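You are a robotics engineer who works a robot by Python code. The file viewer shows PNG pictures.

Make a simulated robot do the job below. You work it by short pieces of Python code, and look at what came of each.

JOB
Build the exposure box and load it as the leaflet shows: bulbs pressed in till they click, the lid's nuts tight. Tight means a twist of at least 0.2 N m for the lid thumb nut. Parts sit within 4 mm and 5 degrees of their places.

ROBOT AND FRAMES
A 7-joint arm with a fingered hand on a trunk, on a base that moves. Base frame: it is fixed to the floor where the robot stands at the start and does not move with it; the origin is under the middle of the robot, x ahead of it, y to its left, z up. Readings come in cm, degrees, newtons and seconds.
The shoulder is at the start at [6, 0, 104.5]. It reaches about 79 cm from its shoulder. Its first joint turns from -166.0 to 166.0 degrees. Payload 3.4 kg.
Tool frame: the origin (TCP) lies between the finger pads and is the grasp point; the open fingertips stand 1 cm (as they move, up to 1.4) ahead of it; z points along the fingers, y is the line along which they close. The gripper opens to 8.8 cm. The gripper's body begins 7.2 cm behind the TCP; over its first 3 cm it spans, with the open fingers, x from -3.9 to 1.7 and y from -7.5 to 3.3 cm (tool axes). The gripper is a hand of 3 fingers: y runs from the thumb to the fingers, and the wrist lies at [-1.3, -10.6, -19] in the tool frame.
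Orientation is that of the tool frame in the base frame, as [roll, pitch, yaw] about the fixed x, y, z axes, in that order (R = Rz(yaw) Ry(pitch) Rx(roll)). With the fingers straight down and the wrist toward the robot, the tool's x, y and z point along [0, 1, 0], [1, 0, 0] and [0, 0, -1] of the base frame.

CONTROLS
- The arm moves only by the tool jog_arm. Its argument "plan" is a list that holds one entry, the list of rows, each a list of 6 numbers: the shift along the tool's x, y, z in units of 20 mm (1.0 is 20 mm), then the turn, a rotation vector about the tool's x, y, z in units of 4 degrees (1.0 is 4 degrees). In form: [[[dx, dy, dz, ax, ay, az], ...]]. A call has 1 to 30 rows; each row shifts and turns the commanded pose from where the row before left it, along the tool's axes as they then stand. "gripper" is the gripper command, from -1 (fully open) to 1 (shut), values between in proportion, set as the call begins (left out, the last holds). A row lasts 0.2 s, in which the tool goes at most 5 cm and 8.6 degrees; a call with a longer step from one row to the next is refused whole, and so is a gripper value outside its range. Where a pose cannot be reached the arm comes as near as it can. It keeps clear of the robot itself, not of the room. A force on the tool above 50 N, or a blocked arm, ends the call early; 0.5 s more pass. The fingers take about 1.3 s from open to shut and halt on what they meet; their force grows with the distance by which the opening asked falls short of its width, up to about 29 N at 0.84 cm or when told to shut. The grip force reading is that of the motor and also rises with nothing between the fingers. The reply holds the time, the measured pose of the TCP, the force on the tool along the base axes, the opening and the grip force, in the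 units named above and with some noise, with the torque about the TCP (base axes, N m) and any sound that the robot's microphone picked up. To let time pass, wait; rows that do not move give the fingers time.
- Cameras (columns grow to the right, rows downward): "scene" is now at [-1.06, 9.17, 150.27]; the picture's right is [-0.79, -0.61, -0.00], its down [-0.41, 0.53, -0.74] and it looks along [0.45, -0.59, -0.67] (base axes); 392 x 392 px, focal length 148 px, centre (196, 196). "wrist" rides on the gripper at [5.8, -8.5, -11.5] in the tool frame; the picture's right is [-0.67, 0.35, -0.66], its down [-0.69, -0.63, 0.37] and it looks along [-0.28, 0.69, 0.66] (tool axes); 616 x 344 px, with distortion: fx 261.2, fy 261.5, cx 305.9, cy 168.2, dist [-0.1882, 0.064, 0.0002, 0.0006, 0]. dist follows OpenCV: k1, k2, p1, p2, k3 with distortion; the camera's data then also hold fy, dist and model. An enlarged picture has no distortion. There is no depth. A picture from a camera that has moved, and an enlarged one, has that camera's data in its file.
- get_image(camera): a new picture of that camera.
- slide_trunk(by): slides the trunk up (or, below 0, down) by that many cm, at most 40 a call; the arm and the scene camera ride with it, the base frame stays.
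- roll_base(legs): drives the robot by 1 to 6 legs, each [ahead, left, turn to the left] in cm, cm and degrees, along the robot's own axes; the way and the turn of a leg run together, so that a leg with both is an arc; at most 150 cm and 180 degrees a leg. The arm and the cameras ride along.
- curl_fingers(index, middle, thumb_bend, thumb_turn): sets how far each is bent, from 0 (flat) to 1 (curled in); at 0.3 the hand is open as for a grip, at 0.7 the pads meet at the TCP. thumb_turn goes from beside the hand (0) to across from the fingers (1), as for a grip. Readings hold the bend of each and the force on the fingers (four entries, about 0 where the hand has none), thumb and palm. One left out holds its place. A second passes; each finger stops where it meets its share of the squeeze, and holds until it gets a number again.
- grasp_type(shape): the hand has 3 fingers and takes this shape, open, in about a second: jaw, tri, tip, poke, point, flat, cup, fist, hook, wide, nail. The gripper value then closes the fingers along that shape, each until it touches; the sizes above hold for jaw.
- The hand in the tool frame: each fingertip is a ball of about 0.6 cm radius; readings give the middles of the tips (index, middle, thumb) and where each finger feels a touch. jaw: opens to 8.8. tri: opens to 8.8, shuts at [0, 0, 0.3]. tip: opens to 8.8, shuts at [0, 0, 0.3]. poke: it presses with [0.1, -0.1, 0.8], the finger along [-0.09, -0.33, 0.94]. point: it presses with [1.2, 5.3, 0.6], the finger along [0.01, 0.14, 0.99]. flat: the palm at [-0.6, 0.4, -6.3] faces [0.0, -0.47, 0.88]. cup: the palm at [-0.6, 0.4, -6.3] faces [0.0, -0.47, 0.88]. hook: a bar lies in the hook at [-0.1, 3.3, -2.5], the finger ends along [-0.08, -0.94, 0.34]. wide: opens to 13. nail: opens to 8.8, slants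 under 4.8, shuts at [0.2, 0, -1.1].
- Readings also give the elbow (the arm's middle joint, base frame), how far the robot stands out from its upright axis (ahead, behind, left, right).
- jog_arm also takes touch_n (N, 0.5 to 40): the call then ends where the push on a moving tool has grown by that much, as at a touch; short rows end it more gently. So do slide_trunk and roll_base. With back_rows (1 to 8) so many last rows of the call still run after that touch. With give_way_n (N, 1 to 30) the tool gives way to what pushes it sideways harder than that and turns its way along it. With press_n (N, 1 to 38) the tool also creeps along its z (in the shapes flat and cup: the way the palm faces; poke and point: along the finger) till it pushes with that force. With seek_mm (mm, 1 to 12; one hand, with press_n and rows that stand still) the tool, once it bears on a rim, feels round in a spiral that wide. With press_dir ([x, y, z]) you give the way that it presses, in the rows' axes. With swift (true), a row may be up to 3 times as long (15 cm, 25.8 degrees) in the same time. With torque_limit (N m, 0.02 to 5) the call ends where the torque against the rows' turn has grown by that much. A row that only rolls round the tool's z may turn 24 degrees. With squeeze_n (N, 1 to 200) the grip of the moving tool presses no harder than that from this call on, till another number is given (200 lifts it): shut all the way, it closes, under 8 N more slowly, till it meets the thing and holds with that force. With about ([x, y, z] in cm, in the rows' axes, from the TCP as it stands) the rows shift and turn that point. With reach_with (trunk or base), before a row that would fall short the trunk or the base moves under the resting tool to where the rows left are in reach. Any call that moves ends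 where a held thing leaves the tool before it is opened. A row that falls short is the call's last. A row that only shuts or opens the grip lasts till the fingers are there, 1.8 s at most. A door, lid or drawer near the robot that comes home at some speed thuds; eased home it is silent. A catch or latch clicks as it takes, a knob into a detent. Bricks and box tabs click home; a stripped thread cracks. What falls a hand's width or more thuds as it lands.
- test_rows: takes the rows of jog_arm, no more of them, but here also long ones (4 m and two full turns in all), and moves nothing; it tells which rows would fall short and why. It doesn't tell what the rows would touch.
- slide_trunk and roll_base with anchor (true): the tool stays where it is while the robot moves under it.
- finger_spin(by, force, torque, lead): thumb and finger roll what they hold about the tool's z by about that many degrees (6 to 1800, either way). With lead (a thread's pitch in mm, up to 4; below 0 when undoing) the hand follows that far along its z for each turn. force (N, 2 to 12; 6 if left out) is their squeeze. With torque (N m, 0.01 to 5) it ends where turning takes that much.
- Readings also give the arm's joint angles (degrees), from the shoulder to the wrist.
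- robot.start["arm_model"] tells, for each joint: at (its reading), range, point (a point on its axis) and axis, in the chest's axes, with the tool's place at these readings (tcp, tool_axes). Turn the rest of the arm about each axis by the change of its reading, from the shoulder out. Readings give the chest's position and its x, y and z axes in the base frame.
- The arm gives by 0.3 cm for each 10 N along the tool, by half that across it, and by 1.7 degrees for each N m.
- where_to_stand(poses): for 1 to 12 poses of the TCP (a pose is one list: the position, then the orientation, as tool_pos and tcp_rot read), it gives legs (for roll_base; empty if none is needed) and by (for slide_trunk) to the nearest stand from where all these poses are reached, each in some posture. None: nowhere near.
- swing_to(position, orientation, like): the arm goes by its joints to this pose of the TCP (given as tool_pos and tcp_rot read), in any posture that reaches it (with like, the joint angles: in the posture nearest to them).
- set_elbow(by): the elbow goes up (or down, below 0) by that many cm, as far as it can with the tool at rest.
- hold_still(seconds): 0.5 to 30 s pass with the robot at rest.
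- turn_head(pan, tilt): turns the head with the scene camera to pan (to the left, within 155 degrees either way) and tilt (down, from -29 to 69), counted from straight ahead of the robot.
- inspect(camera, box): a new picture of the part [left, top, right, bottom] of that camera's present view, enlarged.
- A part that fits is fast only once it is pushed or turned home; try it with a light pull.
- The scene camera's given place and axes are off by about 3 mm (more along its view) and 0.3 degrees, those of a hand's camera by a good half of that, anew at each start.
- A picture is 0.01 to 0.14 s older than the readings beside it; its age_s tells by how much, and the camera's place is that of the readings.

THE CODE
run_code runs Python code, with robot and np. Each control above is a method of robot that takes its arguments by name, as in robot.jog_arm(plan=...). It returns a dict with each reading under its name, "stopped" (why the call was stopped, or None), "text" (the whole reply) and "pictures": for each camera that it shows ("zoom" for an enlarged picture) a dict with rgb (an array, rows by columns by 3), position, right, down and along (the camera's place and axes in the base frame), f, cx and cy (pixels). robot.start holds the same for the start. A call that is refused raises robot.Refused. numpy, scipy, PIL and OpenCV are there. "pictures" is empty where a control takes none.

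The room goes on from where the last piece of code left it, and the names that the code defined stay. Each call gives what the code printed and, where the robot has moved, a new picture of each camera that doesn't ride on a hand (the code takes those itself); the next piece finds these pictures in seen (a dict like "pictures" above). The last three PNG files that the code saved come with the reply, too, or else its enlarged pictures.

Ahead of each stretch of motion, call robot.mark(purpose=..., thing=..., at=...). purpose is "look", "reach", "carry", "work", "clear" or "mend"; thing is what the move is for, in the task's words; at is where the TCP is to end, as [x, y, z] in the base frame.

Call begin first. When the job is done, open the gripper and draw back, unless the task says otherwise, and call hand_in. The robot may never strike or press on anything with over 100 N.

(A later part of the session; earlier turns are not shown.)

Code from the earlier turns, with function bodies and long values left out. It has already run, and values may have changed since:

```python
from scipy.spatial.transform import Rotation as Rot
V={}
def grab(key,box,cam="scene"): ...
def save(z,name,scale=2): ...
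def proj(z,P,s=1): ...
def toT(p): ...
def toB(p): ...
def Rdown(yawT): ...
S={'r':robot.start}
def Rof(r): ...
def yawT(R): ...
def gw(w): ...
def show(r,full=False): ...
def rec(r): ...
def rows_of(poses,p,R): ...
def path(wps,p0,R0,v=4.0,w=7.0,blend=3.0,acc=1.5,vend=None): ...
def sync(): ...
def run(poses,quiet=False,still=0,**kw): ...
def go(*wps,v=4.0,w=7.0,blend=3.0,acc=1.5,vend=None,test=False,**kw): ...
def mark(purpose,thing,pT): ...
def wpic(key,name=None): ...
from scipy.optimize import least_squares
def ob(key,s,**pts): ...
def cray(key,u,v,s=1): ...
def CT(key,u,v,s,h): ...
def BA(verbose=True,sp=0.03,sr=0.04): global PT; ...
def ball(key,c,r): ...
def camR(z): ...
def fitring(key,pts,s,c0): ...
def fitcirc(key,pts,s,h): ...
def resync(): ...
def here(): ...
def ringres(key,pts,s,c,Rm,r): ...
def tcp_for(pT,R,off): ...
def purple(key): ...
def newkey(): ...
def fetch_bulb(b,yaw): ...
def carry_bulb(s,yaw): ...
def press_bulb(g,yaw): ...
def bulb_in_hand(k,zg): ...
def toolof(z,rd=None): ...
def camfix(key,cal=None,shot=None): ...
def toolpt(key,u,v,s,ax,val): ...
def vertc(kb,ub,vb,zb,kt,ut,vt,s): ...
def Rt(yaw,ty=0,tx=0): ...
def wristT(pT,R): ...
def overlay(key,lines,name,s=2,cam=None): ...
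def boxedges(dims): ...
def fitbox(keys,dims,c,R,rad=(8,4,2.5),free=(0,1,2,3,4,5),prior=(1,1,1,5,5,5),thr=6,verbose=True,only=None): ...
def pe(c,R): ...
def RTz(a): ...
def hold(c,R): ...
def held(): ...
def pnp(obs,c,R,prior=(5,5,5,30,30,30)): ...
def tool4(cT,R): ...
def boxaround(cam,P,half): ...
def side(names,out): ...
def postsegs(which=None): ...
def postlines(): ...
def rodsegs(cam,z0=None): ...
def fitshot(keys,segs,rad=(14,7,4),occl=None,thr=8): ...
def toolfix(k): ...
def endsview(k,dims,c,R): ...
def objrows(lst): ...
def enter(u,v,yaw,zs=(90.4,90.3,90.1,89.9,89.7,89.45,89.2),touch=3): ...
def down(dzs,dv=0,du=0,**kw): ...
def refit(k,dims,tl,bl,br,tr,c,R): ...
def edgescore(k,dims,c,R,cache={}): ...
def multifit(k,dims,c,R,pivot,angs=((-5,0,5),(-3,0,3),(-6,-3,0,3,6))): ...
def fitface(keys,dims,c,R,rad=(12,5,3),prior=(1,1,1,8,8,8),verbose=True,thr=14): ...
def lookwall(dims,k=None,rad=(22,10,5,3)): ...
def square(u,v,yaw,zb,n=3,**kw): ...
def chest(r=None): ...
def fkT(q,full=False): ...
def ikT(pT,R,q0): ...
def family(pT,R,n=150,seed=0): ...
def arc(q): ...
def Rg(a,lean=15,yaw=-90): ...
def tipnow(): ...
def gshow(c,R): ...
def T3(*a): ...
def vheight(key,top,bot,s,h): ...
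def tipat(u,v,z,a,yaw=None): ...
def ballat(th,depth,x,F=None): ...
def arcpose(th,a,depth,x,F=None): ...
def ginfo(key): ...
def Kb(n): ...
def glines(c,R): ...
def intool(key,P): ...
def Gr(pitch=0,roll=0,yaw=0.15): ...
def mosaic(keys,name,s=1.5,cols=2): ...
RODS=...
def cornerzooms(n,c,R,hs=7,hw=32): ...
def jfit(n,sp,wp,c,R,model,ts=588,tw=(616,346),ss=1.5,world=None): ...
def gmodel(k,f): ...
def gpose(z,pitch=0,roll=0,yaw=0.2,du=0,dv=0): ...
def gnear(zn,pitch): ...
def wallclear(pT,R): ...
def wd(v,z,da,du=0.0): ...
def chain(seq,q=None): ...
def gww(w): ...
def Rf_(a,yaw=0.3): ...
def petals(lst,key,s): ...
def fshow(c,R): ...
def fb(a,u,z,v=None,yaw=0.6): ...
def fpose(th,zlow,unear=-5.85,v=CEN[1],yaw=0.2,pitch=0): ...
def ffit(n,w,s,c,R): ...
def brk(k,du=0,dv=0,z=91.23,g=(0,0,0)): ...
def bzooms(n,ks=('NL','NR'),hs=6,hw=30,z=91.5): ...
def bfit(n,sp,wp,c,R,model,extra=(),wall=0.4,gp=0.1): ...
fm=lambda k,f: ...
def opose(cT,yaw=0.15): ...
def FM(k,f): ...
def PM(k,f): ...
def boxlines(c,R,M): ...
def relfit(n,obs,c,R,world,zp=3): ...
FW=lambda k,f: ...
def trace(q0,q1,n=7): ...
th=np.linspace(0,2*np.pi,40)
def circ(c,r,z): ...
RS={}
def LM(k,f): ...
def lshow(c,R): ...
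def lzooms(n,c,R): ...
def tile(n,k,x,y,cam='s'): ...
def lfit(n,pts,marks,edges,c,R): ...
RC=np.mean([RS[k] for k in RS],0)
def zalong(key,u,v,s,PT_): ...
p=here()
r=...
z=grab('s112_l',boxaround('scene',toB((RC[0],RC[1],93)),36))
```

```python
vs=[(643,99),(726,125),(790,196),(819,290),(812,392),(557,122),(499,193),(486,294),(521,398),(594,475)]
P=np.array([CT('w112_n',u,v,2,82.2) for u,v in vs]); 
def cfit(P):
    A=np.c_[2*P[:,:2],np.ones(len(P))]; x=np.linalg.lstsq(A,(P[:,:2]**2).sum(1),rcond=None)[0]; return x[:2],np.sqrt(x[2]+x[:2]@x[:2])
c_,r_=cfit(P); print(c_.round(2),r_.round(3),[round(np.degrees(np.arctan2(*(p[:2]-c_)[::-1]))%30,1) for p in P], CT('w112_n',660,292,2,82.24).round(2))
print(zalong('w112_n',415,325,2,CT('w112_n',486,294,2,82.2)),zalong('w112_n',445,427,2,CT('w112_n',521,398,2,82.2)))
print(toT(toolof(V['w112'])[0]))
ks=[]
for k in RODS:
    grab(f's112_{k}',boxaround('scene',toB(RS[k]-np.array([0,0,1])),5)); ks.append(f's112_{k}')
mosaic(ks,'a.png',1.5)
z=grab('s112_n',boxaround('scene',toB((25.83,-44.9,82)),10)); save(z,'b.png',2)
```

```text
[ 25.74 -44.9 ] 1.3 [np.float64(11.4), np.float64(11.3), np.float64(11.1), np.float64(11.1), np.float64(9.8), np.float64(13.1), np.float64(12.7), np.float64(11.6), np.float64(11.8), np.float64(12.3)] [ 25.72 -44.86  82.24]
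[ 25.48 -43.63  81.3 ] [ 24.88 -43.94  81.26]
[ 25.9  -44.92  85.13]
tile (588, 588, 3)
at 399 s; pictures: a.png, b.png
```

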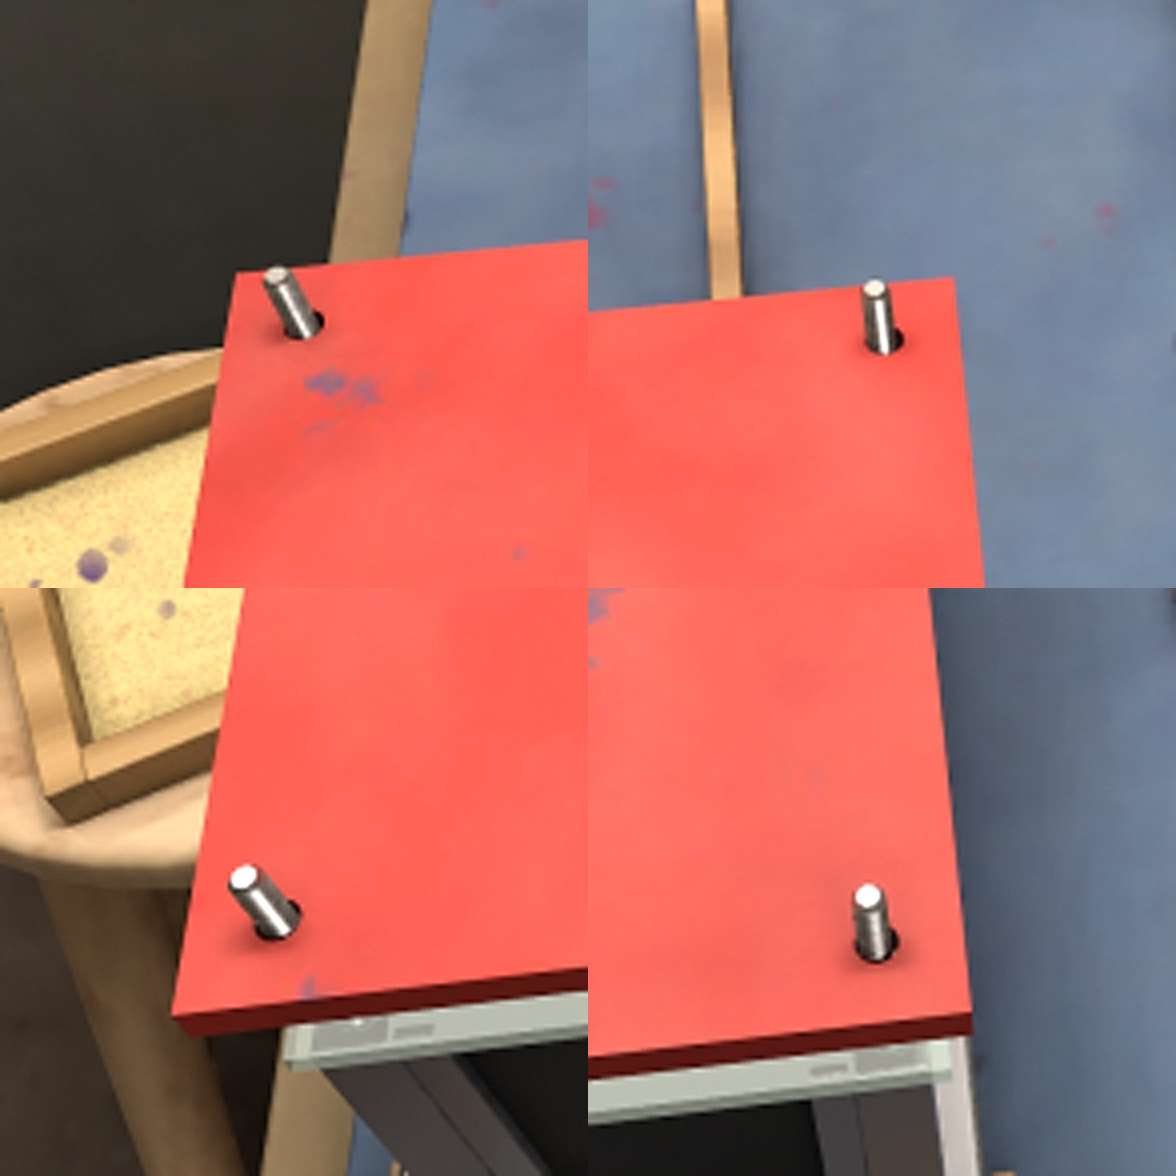

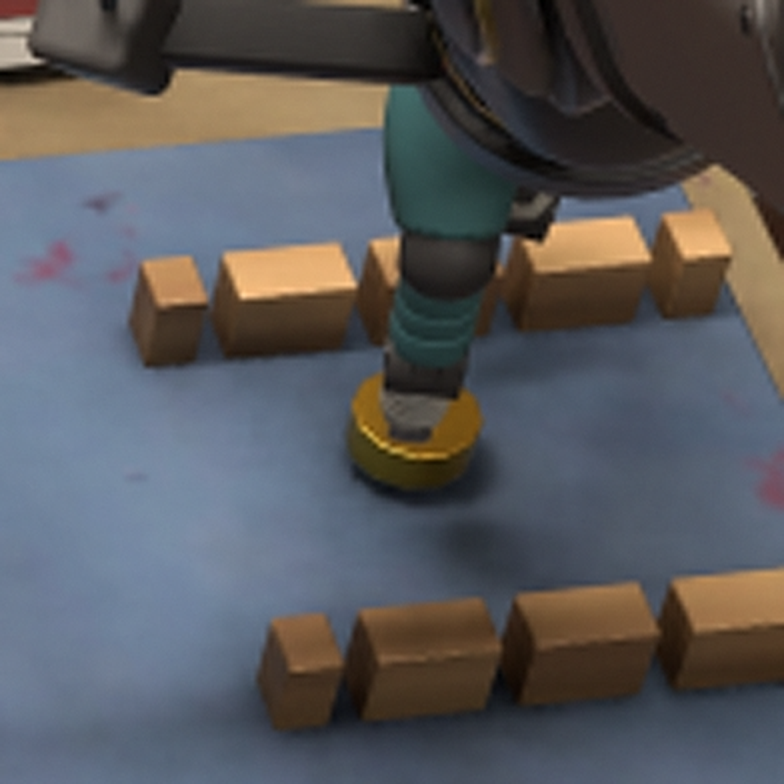

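```python
RS2={}
for k,(x,y) in {'FL':(277,275),'FR':(875,288),'NL':(243,877),'NR':(868,895)}.items():
    RS2[k]=CT(*tile(112,k,x,y),95.25); print(k,RS2[k].round(2),(RS2[k]-RS[k]).round(2))
r=go(((25.68,-44.87,82.38),-33.6),v=1.2,acc=0.6,touch_n=3); print(tipnow())
r=rec(robot.jog_arm(plan=[[[0.]*6]*2],gripper=1,squeeze_n=9)); show(r); print(r['bend'],r['finger forces'],r['fingertips'],tipnow())
wpic('w113'); NB=[258,165,338,245]; z=grab('w113_n',[240,175,340,245],'wrist'); save(z,'a.png',2)
```

```text
FL [ 7.8  10.02 95.25] [-0.14  0.03  0.  ]
FR [  7.86 -11.    95.25] [-0.14  0.    0.  ]
NL [-9.22 10.02 95.25] [-0.1   0.06  0.  ]
NR [ -9.16 -11.03  95.25] [-0.14  0.03  0.  ]
t401.1 T [ 25.87 -44.81  82.32] yaw -33.6 z [-0.001, 0.001, -1.0] F [-1.53 -0.26  1.4 ] M [-0.05 -0.04 -0.01] w 3.98 gf 0.1 stop: None | touch: [[0.38, 3.59, -0.68], -, -] / joints allow a turn about the tool's z of: [40.0, -60.0]
[array([ 28.01, -46.27,  81.94]), array([ 25.13, -45.37,  86.32]), array([ 23.67, -43.42,  82.14])]
t402.8 T [ 25.89 -44.78  82.27] yaw -33.6 z [-0.003, 0.002, -1.0] F [0.34 0.7  0.3 ] M [-0.01 -0.03 -0.02] w 1.87 gf 8.4 stop: None | mean force: [-0.31, -0.08, 0.13] / touch: [[-0.12, 1.11, 0.28], -, [-0.17, -1.15, 0.19]] / joints allow a turn about the tool's z of: [40.0, -60.0]
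[0.61, 0.97, 0.6, 1.0] [6.3, 0.0, 0.0, 0.0, 6.4, 0.0] [[0.03, 1.55, 0.31], [-0.75, -0.41, -4.45], [0.06, -1.75, 0.26]] [array([ 27.2 , -45.62,  81.95]), array([ 25.15, -45.19,  86.72]), array([ 24.47, -43.76,  82.02])]
at 403 s; pictures: scene, a.png
```

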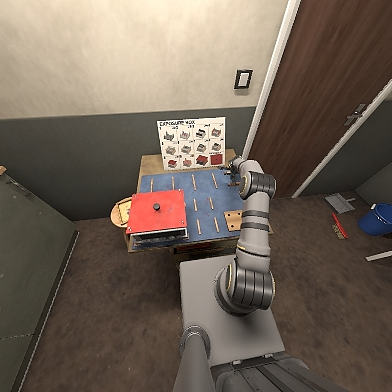

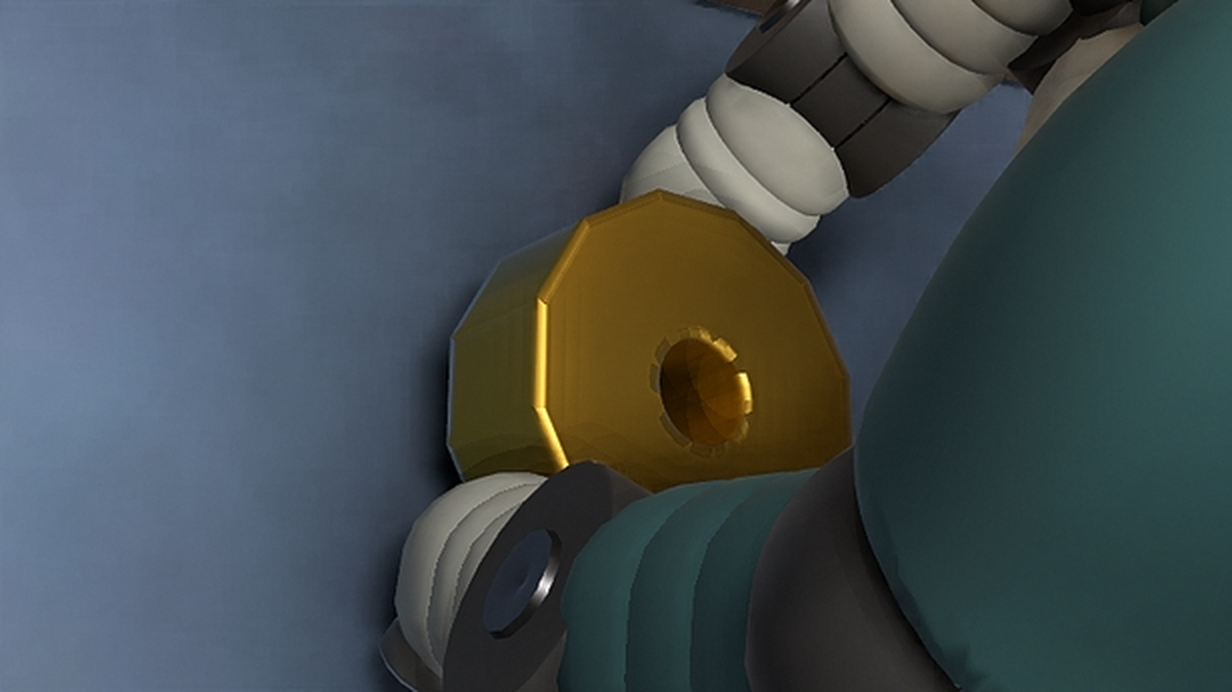

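```python
RS=RS2; resync(); p=here()
seq=[(p+np.array([-0.3,0.3,6]),-33.6),((19,-22,97.5),-10),((10,5,99.5),28),((RS['FL'][0],RS['FL'][1],97.9),35)]
chain(seq)
mark('carry','thumb nut',seq[-1][0])
r=go(*seq,v=3.8,w=6,acc=1.0,blend=3.0,still=2); print(r['finger forces'],r['fingertips'],r['joint angles'])
wpic('w114','a.png'); z=grab('w114_n',[225,175,340,255],'wrist'); save(z,'b.png',2)
z=grab('s114_n',boxaround('scene',toB(RS['FL']),8)); save(z,'c.png',2)
```

```text
[ 25.6 -44.5  88.2] [ 22.  51.  13.  66. -40.  32.  45.] e 0.00 wrist [ 16.  -39.7 107.2] elbow [-13. -35. 118.]
[ 19.  -22.   97.5] [ 12.  25.  24.  94. -39.  33.  45.] e 0.00 wrist [  8.3 -21.4 116.5] elbow [-20. -29. 127.]
[10.   5.  99.5] [ -6.  29.  40.  88. -41.  37.  35.] e 0.00 wrist [  1.3  -1.1 118.5] elbow [-19. -23. 126.]
[ 7.8 10.  97.9] [-12.  34.  40.  85. -44.  36.  34.] e 0.00 wrist [ -0.1   2.9 116.9] elbow [-18. -21. 125.]
t408.6 T [ 7.88 10.11 97.69] yaw 34.9 z [-0.002, -0.006, -1.0] F [ 0.92  0.64 -1.1 ] M [-0.01 -0.03  0.01] w 1.95 gf 9.3 stop: None | mean force: [0.05, -0.14, -0.36] / touch: [[0.07, 1.18, 0.26], -, [-0.1, -1.18, 0.13]] / joints allow a turn about the tool's z of: [80.0, -80.0]
[7.7, 0.0, 0.0, 0.0, 7.5, 0.1] [[0.09, 1.5, 0.29], [-0.74, -0.2, -5.01], [0.05, -1.65, 0.17]] [-11.2, 34.6, 41.8, 84.8, -45.4, 37.1, 35.2]
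at 409 s; pictures: scene, a.png, b.png, c.png
```

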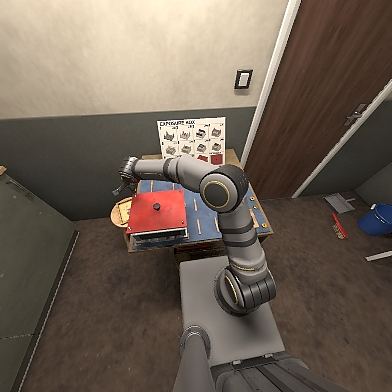

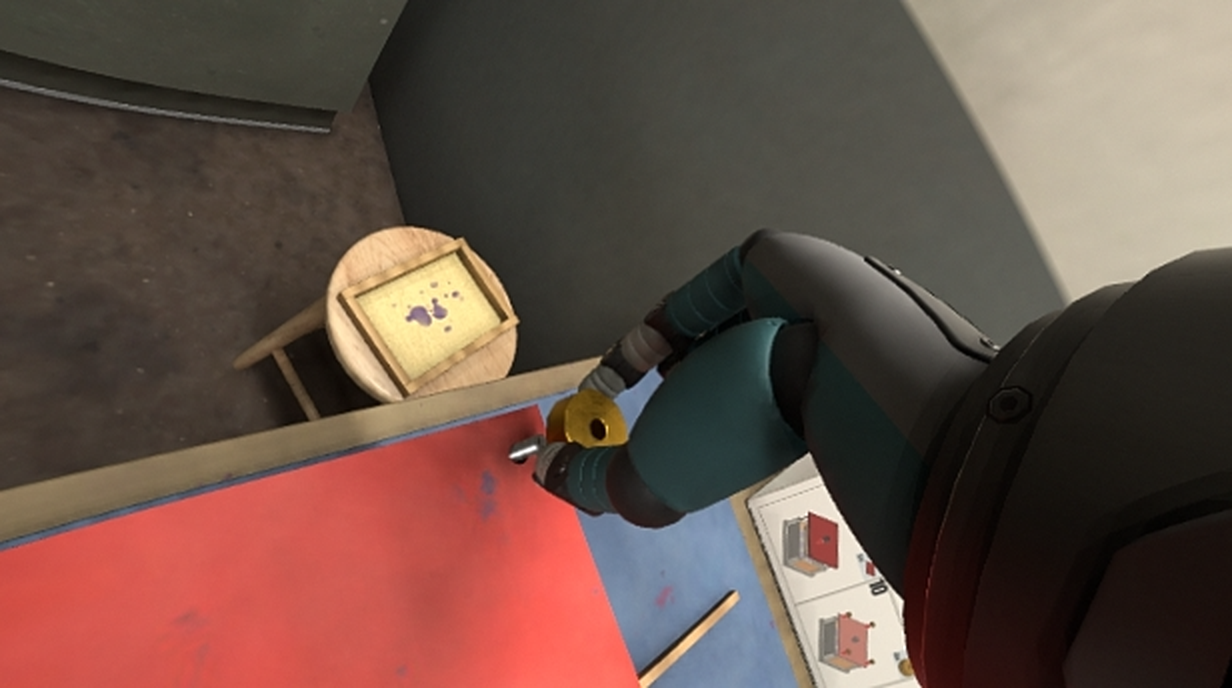

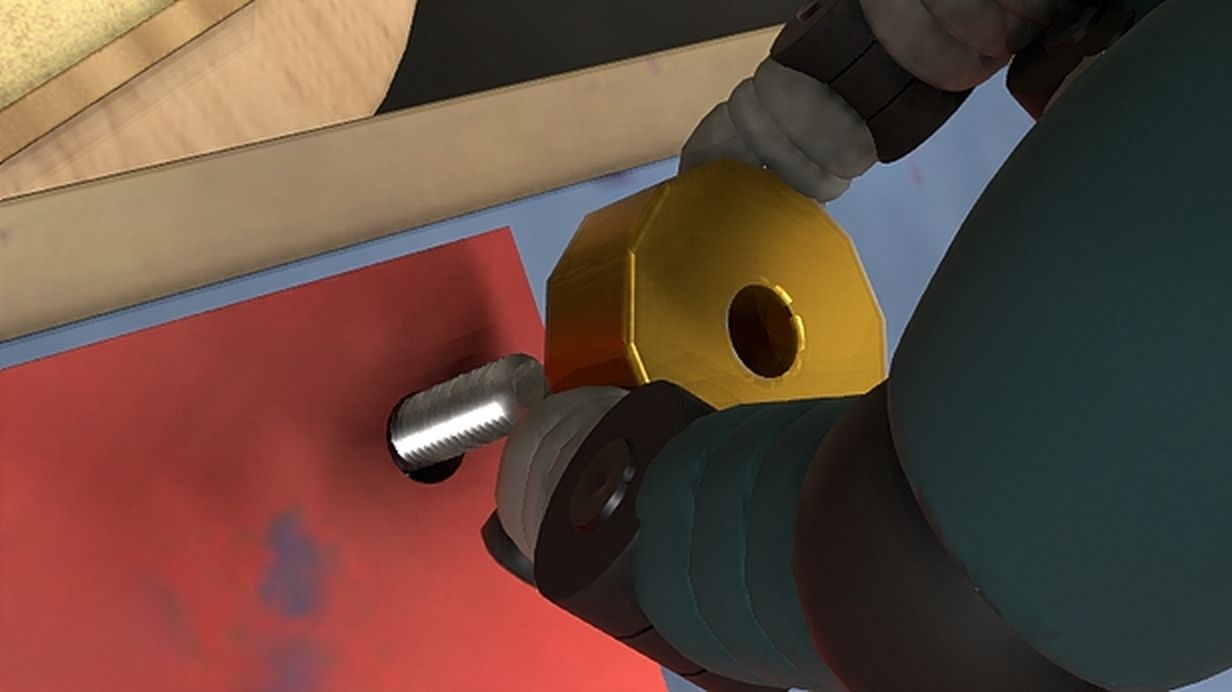

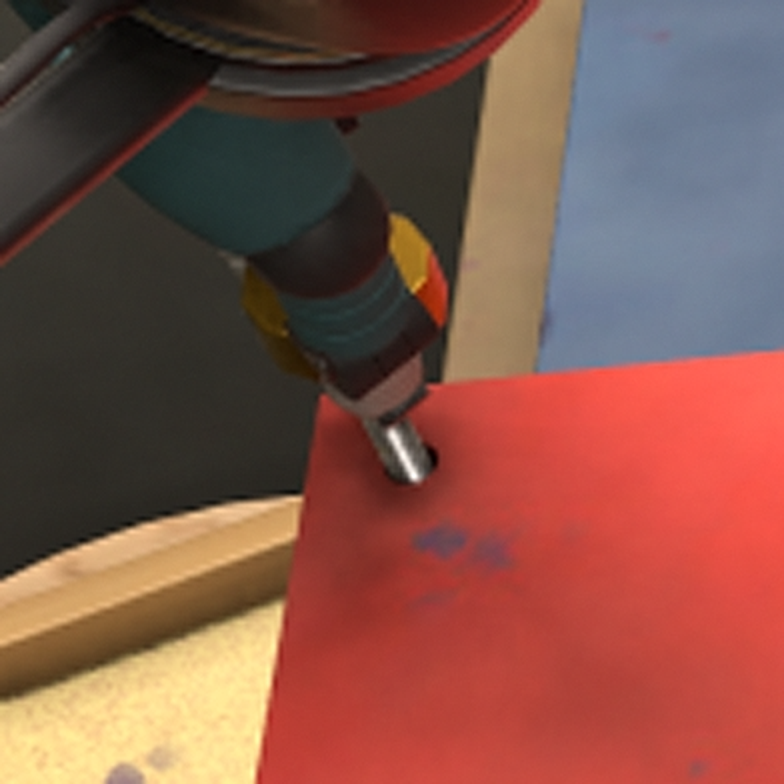

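```python
def nfit(key,top,bot,hole,s=2,r=1.3,zprior=(0.05,0.15)):
    """nut pose in the tool frame; top/bot: {i:(u,v)} vertices numbered clockwise"""
    z=camfix(key,None,{}); p,Rr=toolof(V[key.split('_')[0]])
    def pose(x): return x[:3],Rot.from_euler('xyz',[x[3],x[4],0],degrees=True).as_matrix()@Rot.from_euler('z',x[5],degrees=True).as_matrix()
    def vert(i,d): a=np.radians(30*i); return np.array([r*np.cos(a),r*np.sin(a),d])
    def res(x):
        c,Q=pose(x); W=lambda P: p+Rr@(c+Q@P)
        out=[proj(z,W(vert(i,0.04)))[0]-np.array(uv)/s for i,uv in top.items()]+[proj(z,W(vert(i,0.97)))[0]-np.array(uv)/s for i,uv in bot.items()]
        if hole is not None: out.append(proj(z,W(np.array([0,0,0.02])))[0]-np.array(hole)/s)
        return np.concatenate(out+[[(x[2]-zprior[0])/zprior[1]]])
    o=min((least_squares(res,[0,0,0,0,0,a],loss='soft_l1') for a in range(0,360,45)),key=lambda o:o.cost)
    c,Q=pose(o.x); print('nut top',c.round(2),'tilt x,y',o.x[3:5].round(1),'phi',round(o.x[5]%30,1),'hub bottom',(c+1.5*Q[:,2]).round(2),'res',np.abs(o.fun).max().round(1)); return c,Q
nfit('w113_n',{0:(534,408),1:(538,298),2:(584,218),3:(660,189),4:(736,208),5:(808,279),6:(850,374)},{0:(447,446),1:(450,337),2:(497,264)},(701,391),zprior=(0.03,0.08))
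cn,Qn=nfit('w114_n',{0:(627,344),1:(627,251),2:(667,181),3:(724,158),5:(847,233),6:(885,320)},{1:(548,279),2:(586,214)},(763,331),zprior=(0.03,0.1))
```

```text
nut top [-0.38  0.02  0.04] tilt x,y [180.2 179.7] phi 15.3 hub bottom [-0.39  0.03  1.54] res 2.0
nut top [-0.44  0.15  0.12] tilt x,y [0.5 3.2] phi 15.0 hub bottom [-0.35  0.14  1.62] res 1.7
at 409 s; pictures: none, as the robot has not moved
```

```python
def sphere(z,P,r):
    d=P-z['position']; d/=np.linalg.norm(d); a=np.cross(d,[0,0,1]); a/=np.linalg.norm(a); b=np.cross(d,a)
    return np.array([P+r*(np.cos(t)*a+np.sin(t)*b) for t in th])
def nutlines(key,cn,Qn,k=None):
    p,Rr=toolof(V[key.split('_')[0].replace('s','w')]); W=lambda P: p+Rr@(cn+Qn@np.array(P)); L=[]
    for d,r in ((0.04,1.3),(0.97,1.3)): L.append(np.array([W((r*np.cos(np.radians(30*i)),r*np.sin(np.radians(30*i)),d)) for i in range(13)]))
    L.append(np.array([W((0.3*np.cos(t),0.3*np.sin(t),1.5)) for t in th]))
    if k: L+=[circ(RS[k],0.3,95.15),circ(RS[k],0.3,93.76)]
    return L
p,Rr=toolof(V['w114']); z=camfix('w114_n')
L=nutlines('w114_n',cn,Qn,'FL')+[sphere(z,p+Rr@(np.array(S['r']['fingertips'][i])+[0,0,0.2]),0.6) for i in (0,2)]
overlay('w114_n',L,'a.png',2)
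z=camfix('s114_n'); overlay('s114_n',nutlines('s114_n',cn,Qn,'FL')+[sphere(z,p+Rr@(np.array(S['r']['fingertips'][i])+[0,0,0.2]),0.6) for i in (0,2)],'b.png',3)
print(toT(p), toT(p+Rr@(cn+1.5*Qn[:,2])))
```

```text
[ 7.84 10.06 97.72] [ 8.15  9.84 96.1 ]
at 409 s; pictures: a.png, b.png
```

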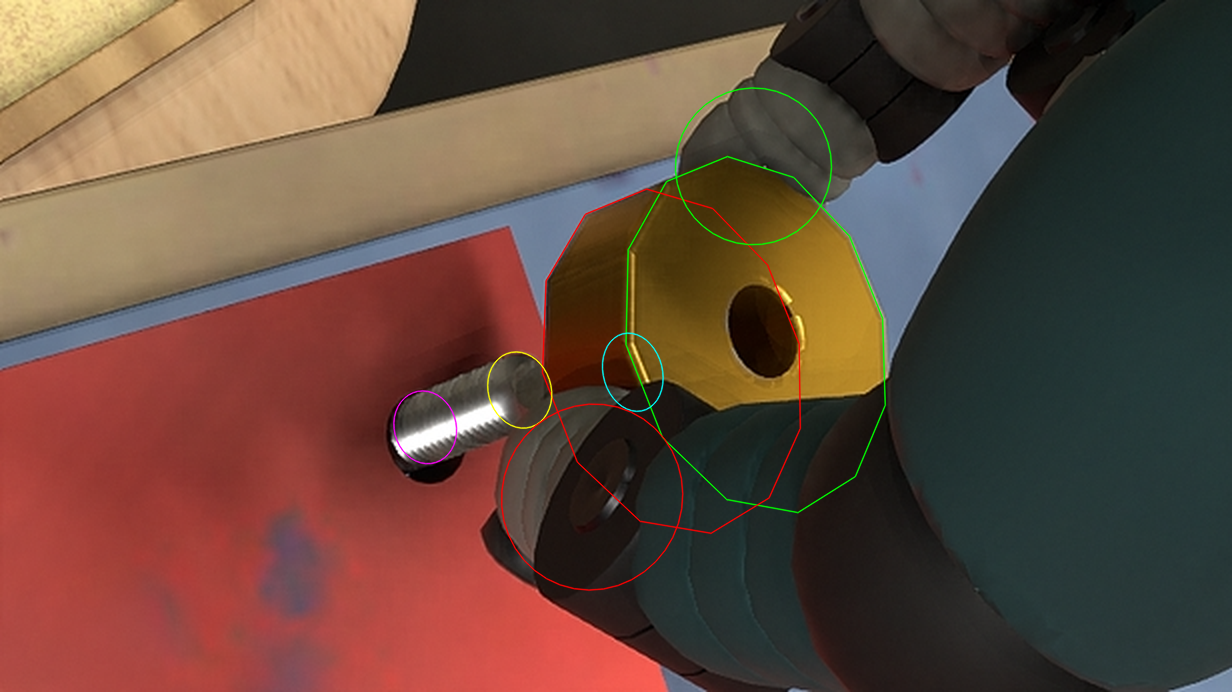

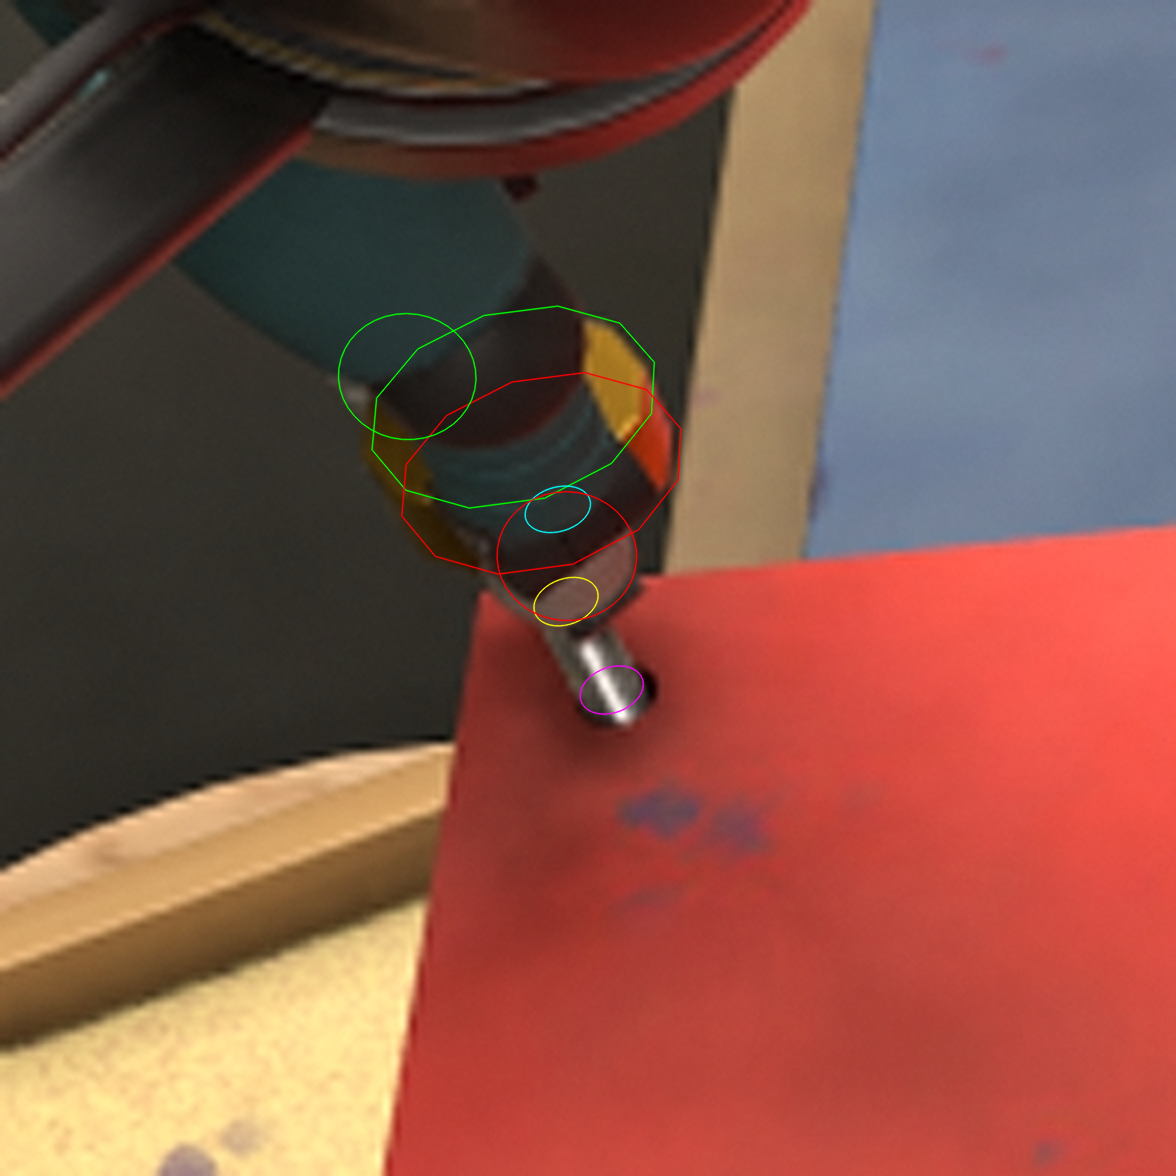

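```python
p=here(); d=np.array([-0.30,0.15,0])
ps=[(toB(p+d*a+np.array([0,0,-z])),S['R']) for a,z in [(0.5,0.1),(1,0.25),(1,0.45),(1,0.65),(1,0.8),(1,0.95),(1,1.1),(1,1.25),(1,1.4),(1,1.55),(1,1.7)]]
r=run(ps,touch_n=2.5); print(r['finger forces'],p)
wpic('w115'); z=grab('w115_n',[225,175,340,255],'wrist'); overlay('w115_n',nutlines('w115_n',cn,Qn,'FL'),'a.png',2)
z=grab('s115_n',boxaround('scene',toB(RS['FL']),8)); overlay('s115_n',nutlines('s115_n',cn,Qn,'FL'),'b.png',2)
pp,Rr=toolof(V['w115']); print(toT(pp+Rr@(cn+1.5*Qn[:,2])))
```

```text
t411.2 T [ 7.34 10.29 96.64] yaw 34.9 z [-0.002, -0.006, -1.0] F [-0.25 -0.66  0.6 ] M [ 0.01 -0.03  0.01] w 1.95 gf 9.0 stop: stopped in row 11: the force on the tool changed by as much as was asked; the commanded pose now lies on the row's line, as far along as the tool got | touch: [[-0.04, 1.15, 0.29], -, [-0.04, -1.19, 0.19]] / joints allow a turn about the tool's z of: [80.0, -80.0] / stopped in row 11: the force on the tool changed by as much as was asked; the commanded pose now lies on the row's line, as far along as the tool got
[7.7, 0.0, 0.0, 0.1, 7.7, 0.1] [ 7.8  10.02 97.9 ]
[ 7.67 10.05 95.01]
at 411 s; pictures: scene, a.png, b.png
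```

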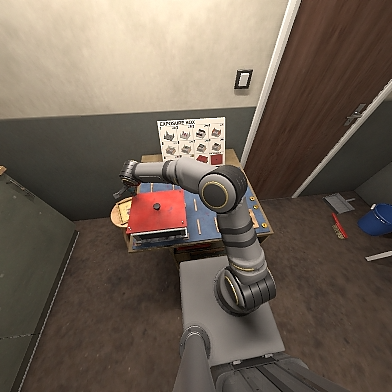

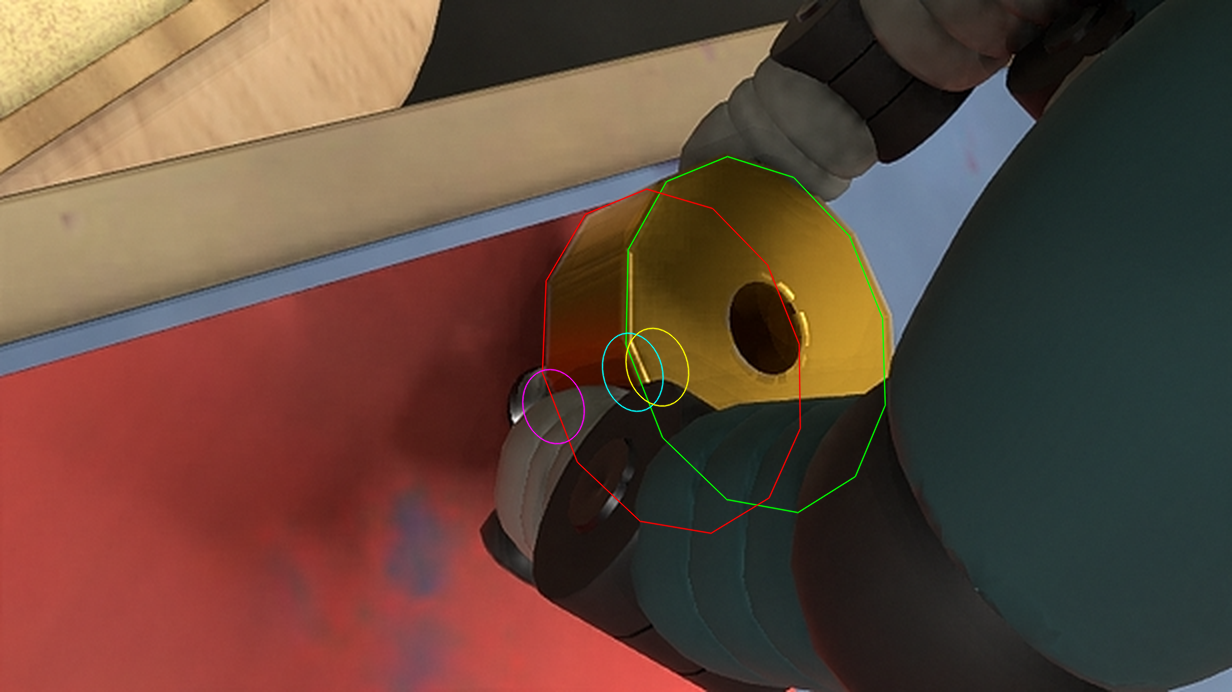

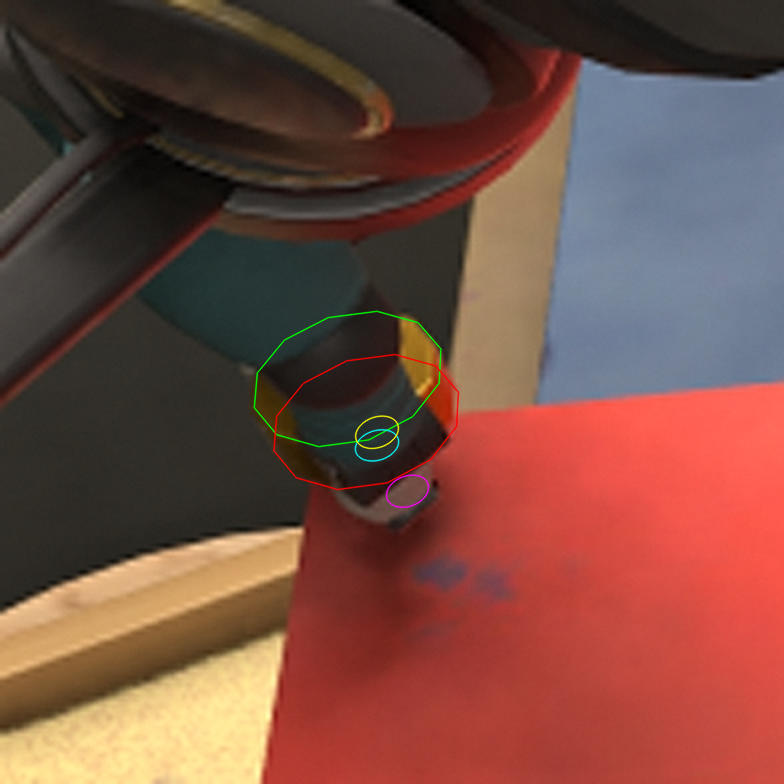

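```python
mark('work','thumb nut',here())
r=rec(robot.jog_arm(plan=[[[0,0,0,0,0,2.0]]*8+[[0.]*6]*2],about=[-0.36,0.08,1.0],press_n=3,torque_limit=0.1)); show(r); resync(); print(r['finger forces'],r['fingertips'])
wpic('w116'); z=grab('w116_n',[225,175,340,255],'wrist'); overlay('w116_n',nutlines('w116_n',cn,Qn,'FL'),'a.png',2)
z=grab('s116_n',boxaround('scene',toB(RS['FL']),8)); save(z,'b.png',2)
pp,Rr=toolof(V['w116']); print(toT(pp+Rr@(cn+1.5*Qn[:,2])))
```

```text
t413.5 T [ 7.74 10.35 96.56] yaw -29.1 z [-0.002, -0.007, -1.0] F [0.3  0.79 2.3 ] M [ 0.    0.02 -0.02] w 1.92 gf 9.6 stop: None | mean force: [0.24, -0.28, 2.67] / touch: [[0.05, 1.15, 0.33], -, [-0.12, -1.12, 0.11]] / joints allow a turn about the tool's z of: [20.0, -150.0]
[8.0, 0.1, 0.1, 0.1, 7.4, 0.1] [[0.08, 1.38, 0.28], [-0.74, -0.2, -5.01], [0.05, -1.65, 0.17]]
[ 7.71  9.95 94.92]
at 414 s; pictures: scene, a.png, b.png
```

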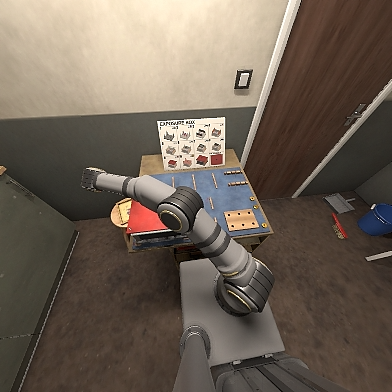

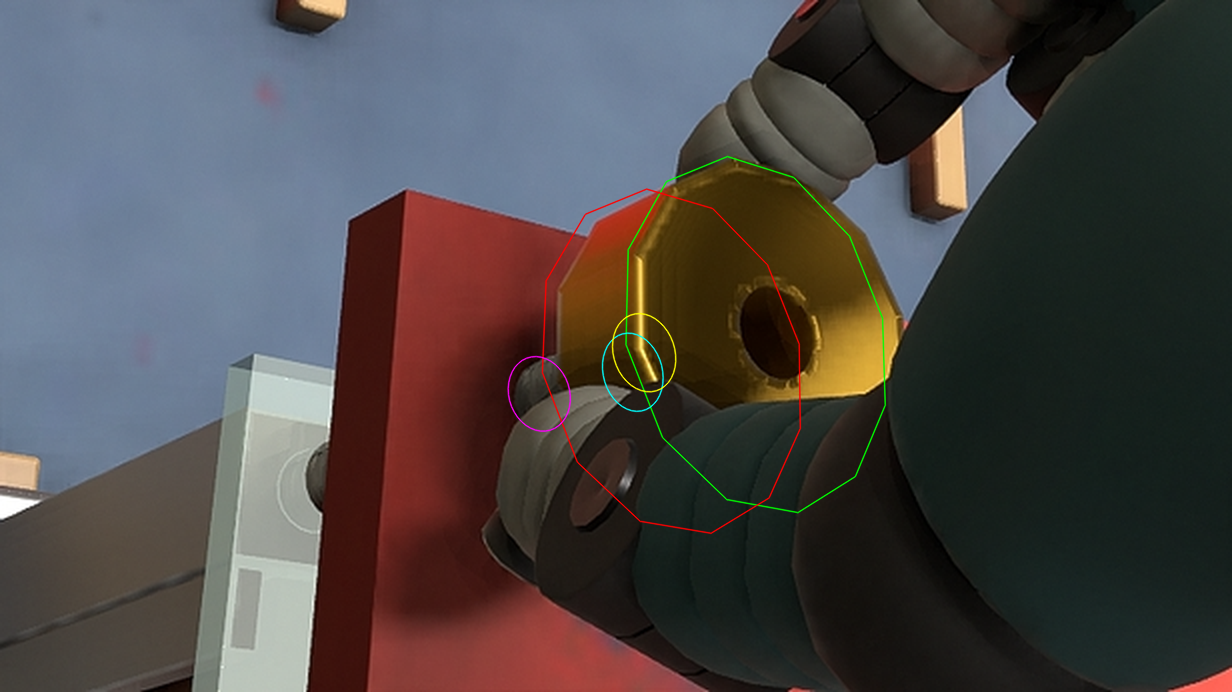

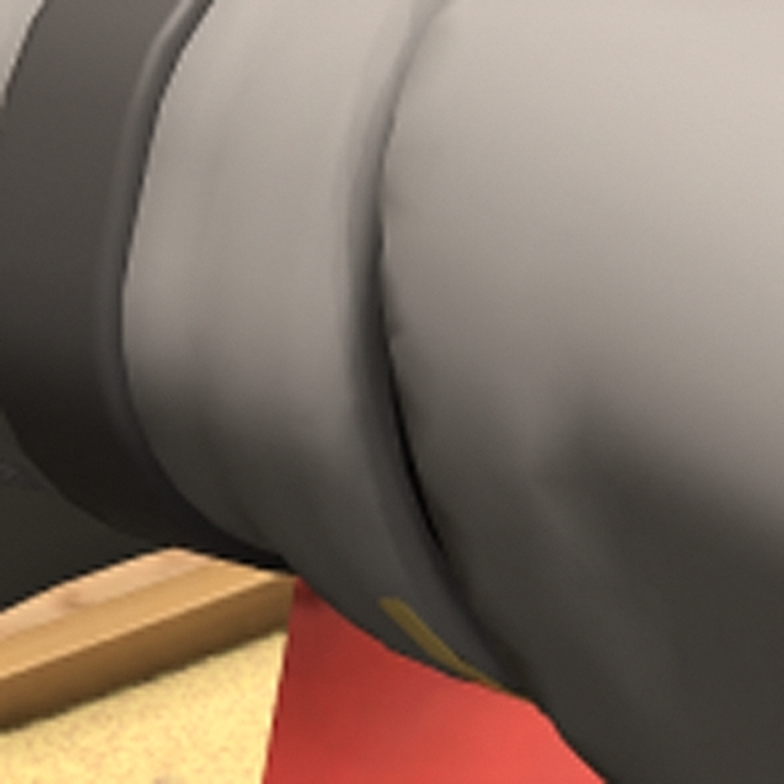

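```python
r=rec(robot.jog_arm(plan=[[[0,0,-0.04,0,0,0]]*3+[[0.]*6]*3])); show(r); resync(); print(r['finger forces'])
wpic('w117'); z=grab('w117_n',[225,175,340,255],'wrist'); overlay('w117_n',nutlines('w117_n',cn,Qn,'FL'),'a.png',2)
```

```text
t414.8 T [ 7.77 10.3  96.63] yaw -28.9 z [-0.002, -0.007, -1.0] F [ 0.17 -0.36  0.2 ] M [-0.   -0.01  0.03] w 1.92 gf 9.4 stop: None | mean force: [0.09, -0.03, 0.0] / touch: [[-0.06, 1.11, 0.35], -, [-0.1, -1.22, 0.15]] / joints allow a turn about the tool's z of: [20.0, -140.0]
[7.3, 0.1, 0.0, 0.0, 7.0, 0.0]
at 415 s; pictures: scene, a.png
```

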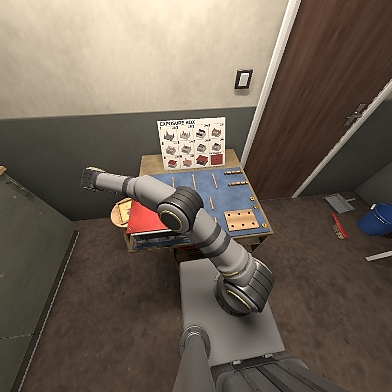

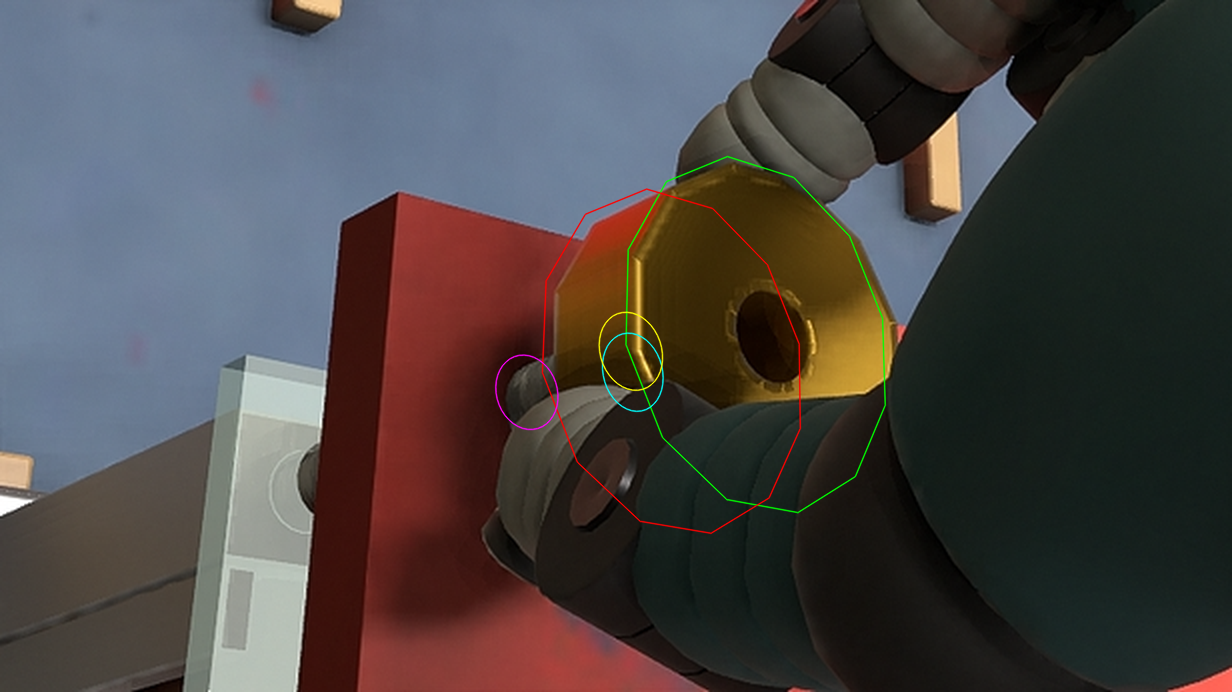

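```python
r=rec(robot.jog_arm(plan=[[[0,0,-0.04,0,0,0]]*3+[[0.]*6]*3])); show(r); resync(); print(r['finger forces'])
wpic('w118'); z=grab('w118_n',[225,175,340,255],'wrist'); overlay('w118_n',nutlines('w118_n',cn,Qn,'FL'),'a.png',2)
```

```text
t416.1 T [ 7.68 10.33 96.97] yaw -28.9 z [-0.003, -0.006, -1.0] F [-0.14  1.03 -0.4 ] M [0.05 0.02 0.01] w 1.92 gf 9.2 stop: None | mean force: [0.3, -0.27, 0.11] / touch: [[-0.04, 1.11, 0.32], -, [-0.12, -1.19, 0.19]] / joints allow a turn about the tool's z of: [20.0, -140.0]
[7.1, 0.1, 0.0, 0.0, 7.0, 0.0]
at 416 s; pictures: scene, a.png
```

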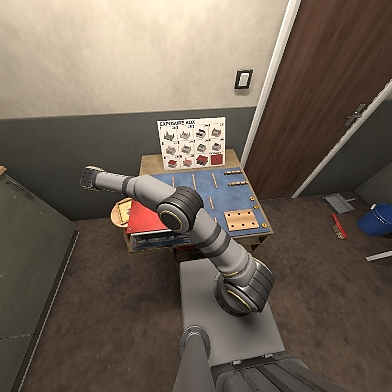

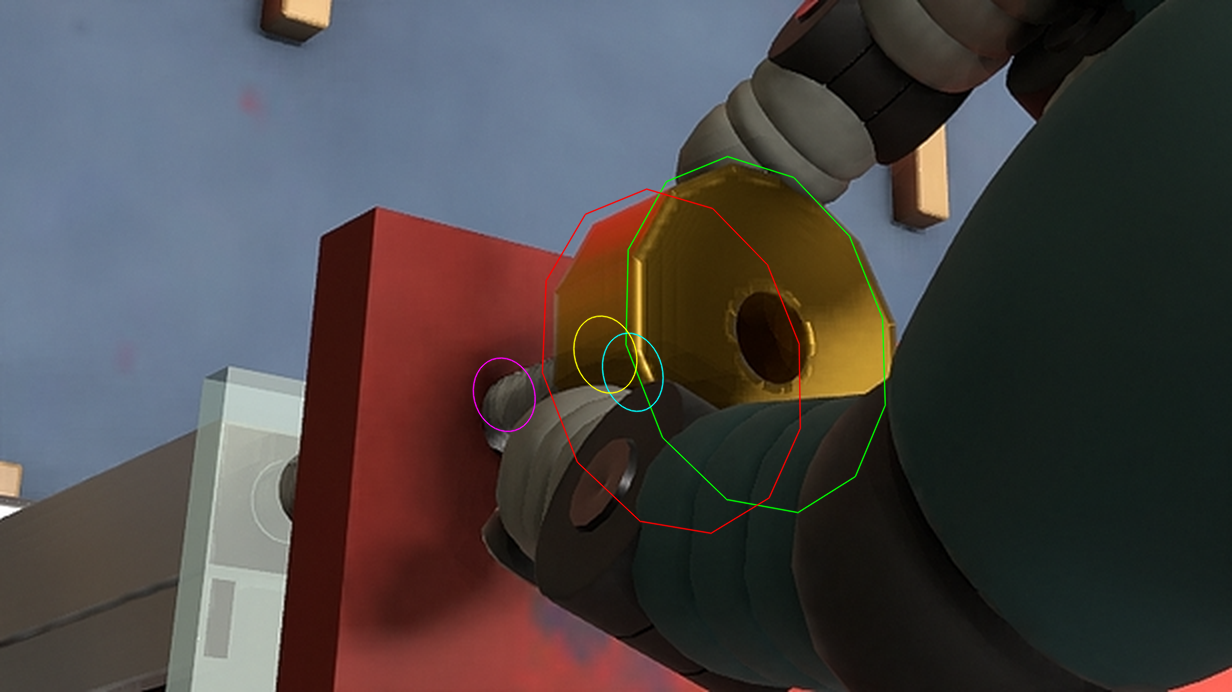

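```python
save(V['w118'],'a.png',2)
z=grab('w118_r',[262,205,302,235],'wrist'); save(z,'b.png',2)
print(V['w118_r']['f'])
save(V['w116_n'],'c.png',2)
```

```text
2919.1
at 416 s; pictures: a.png, b.png, c.png
```

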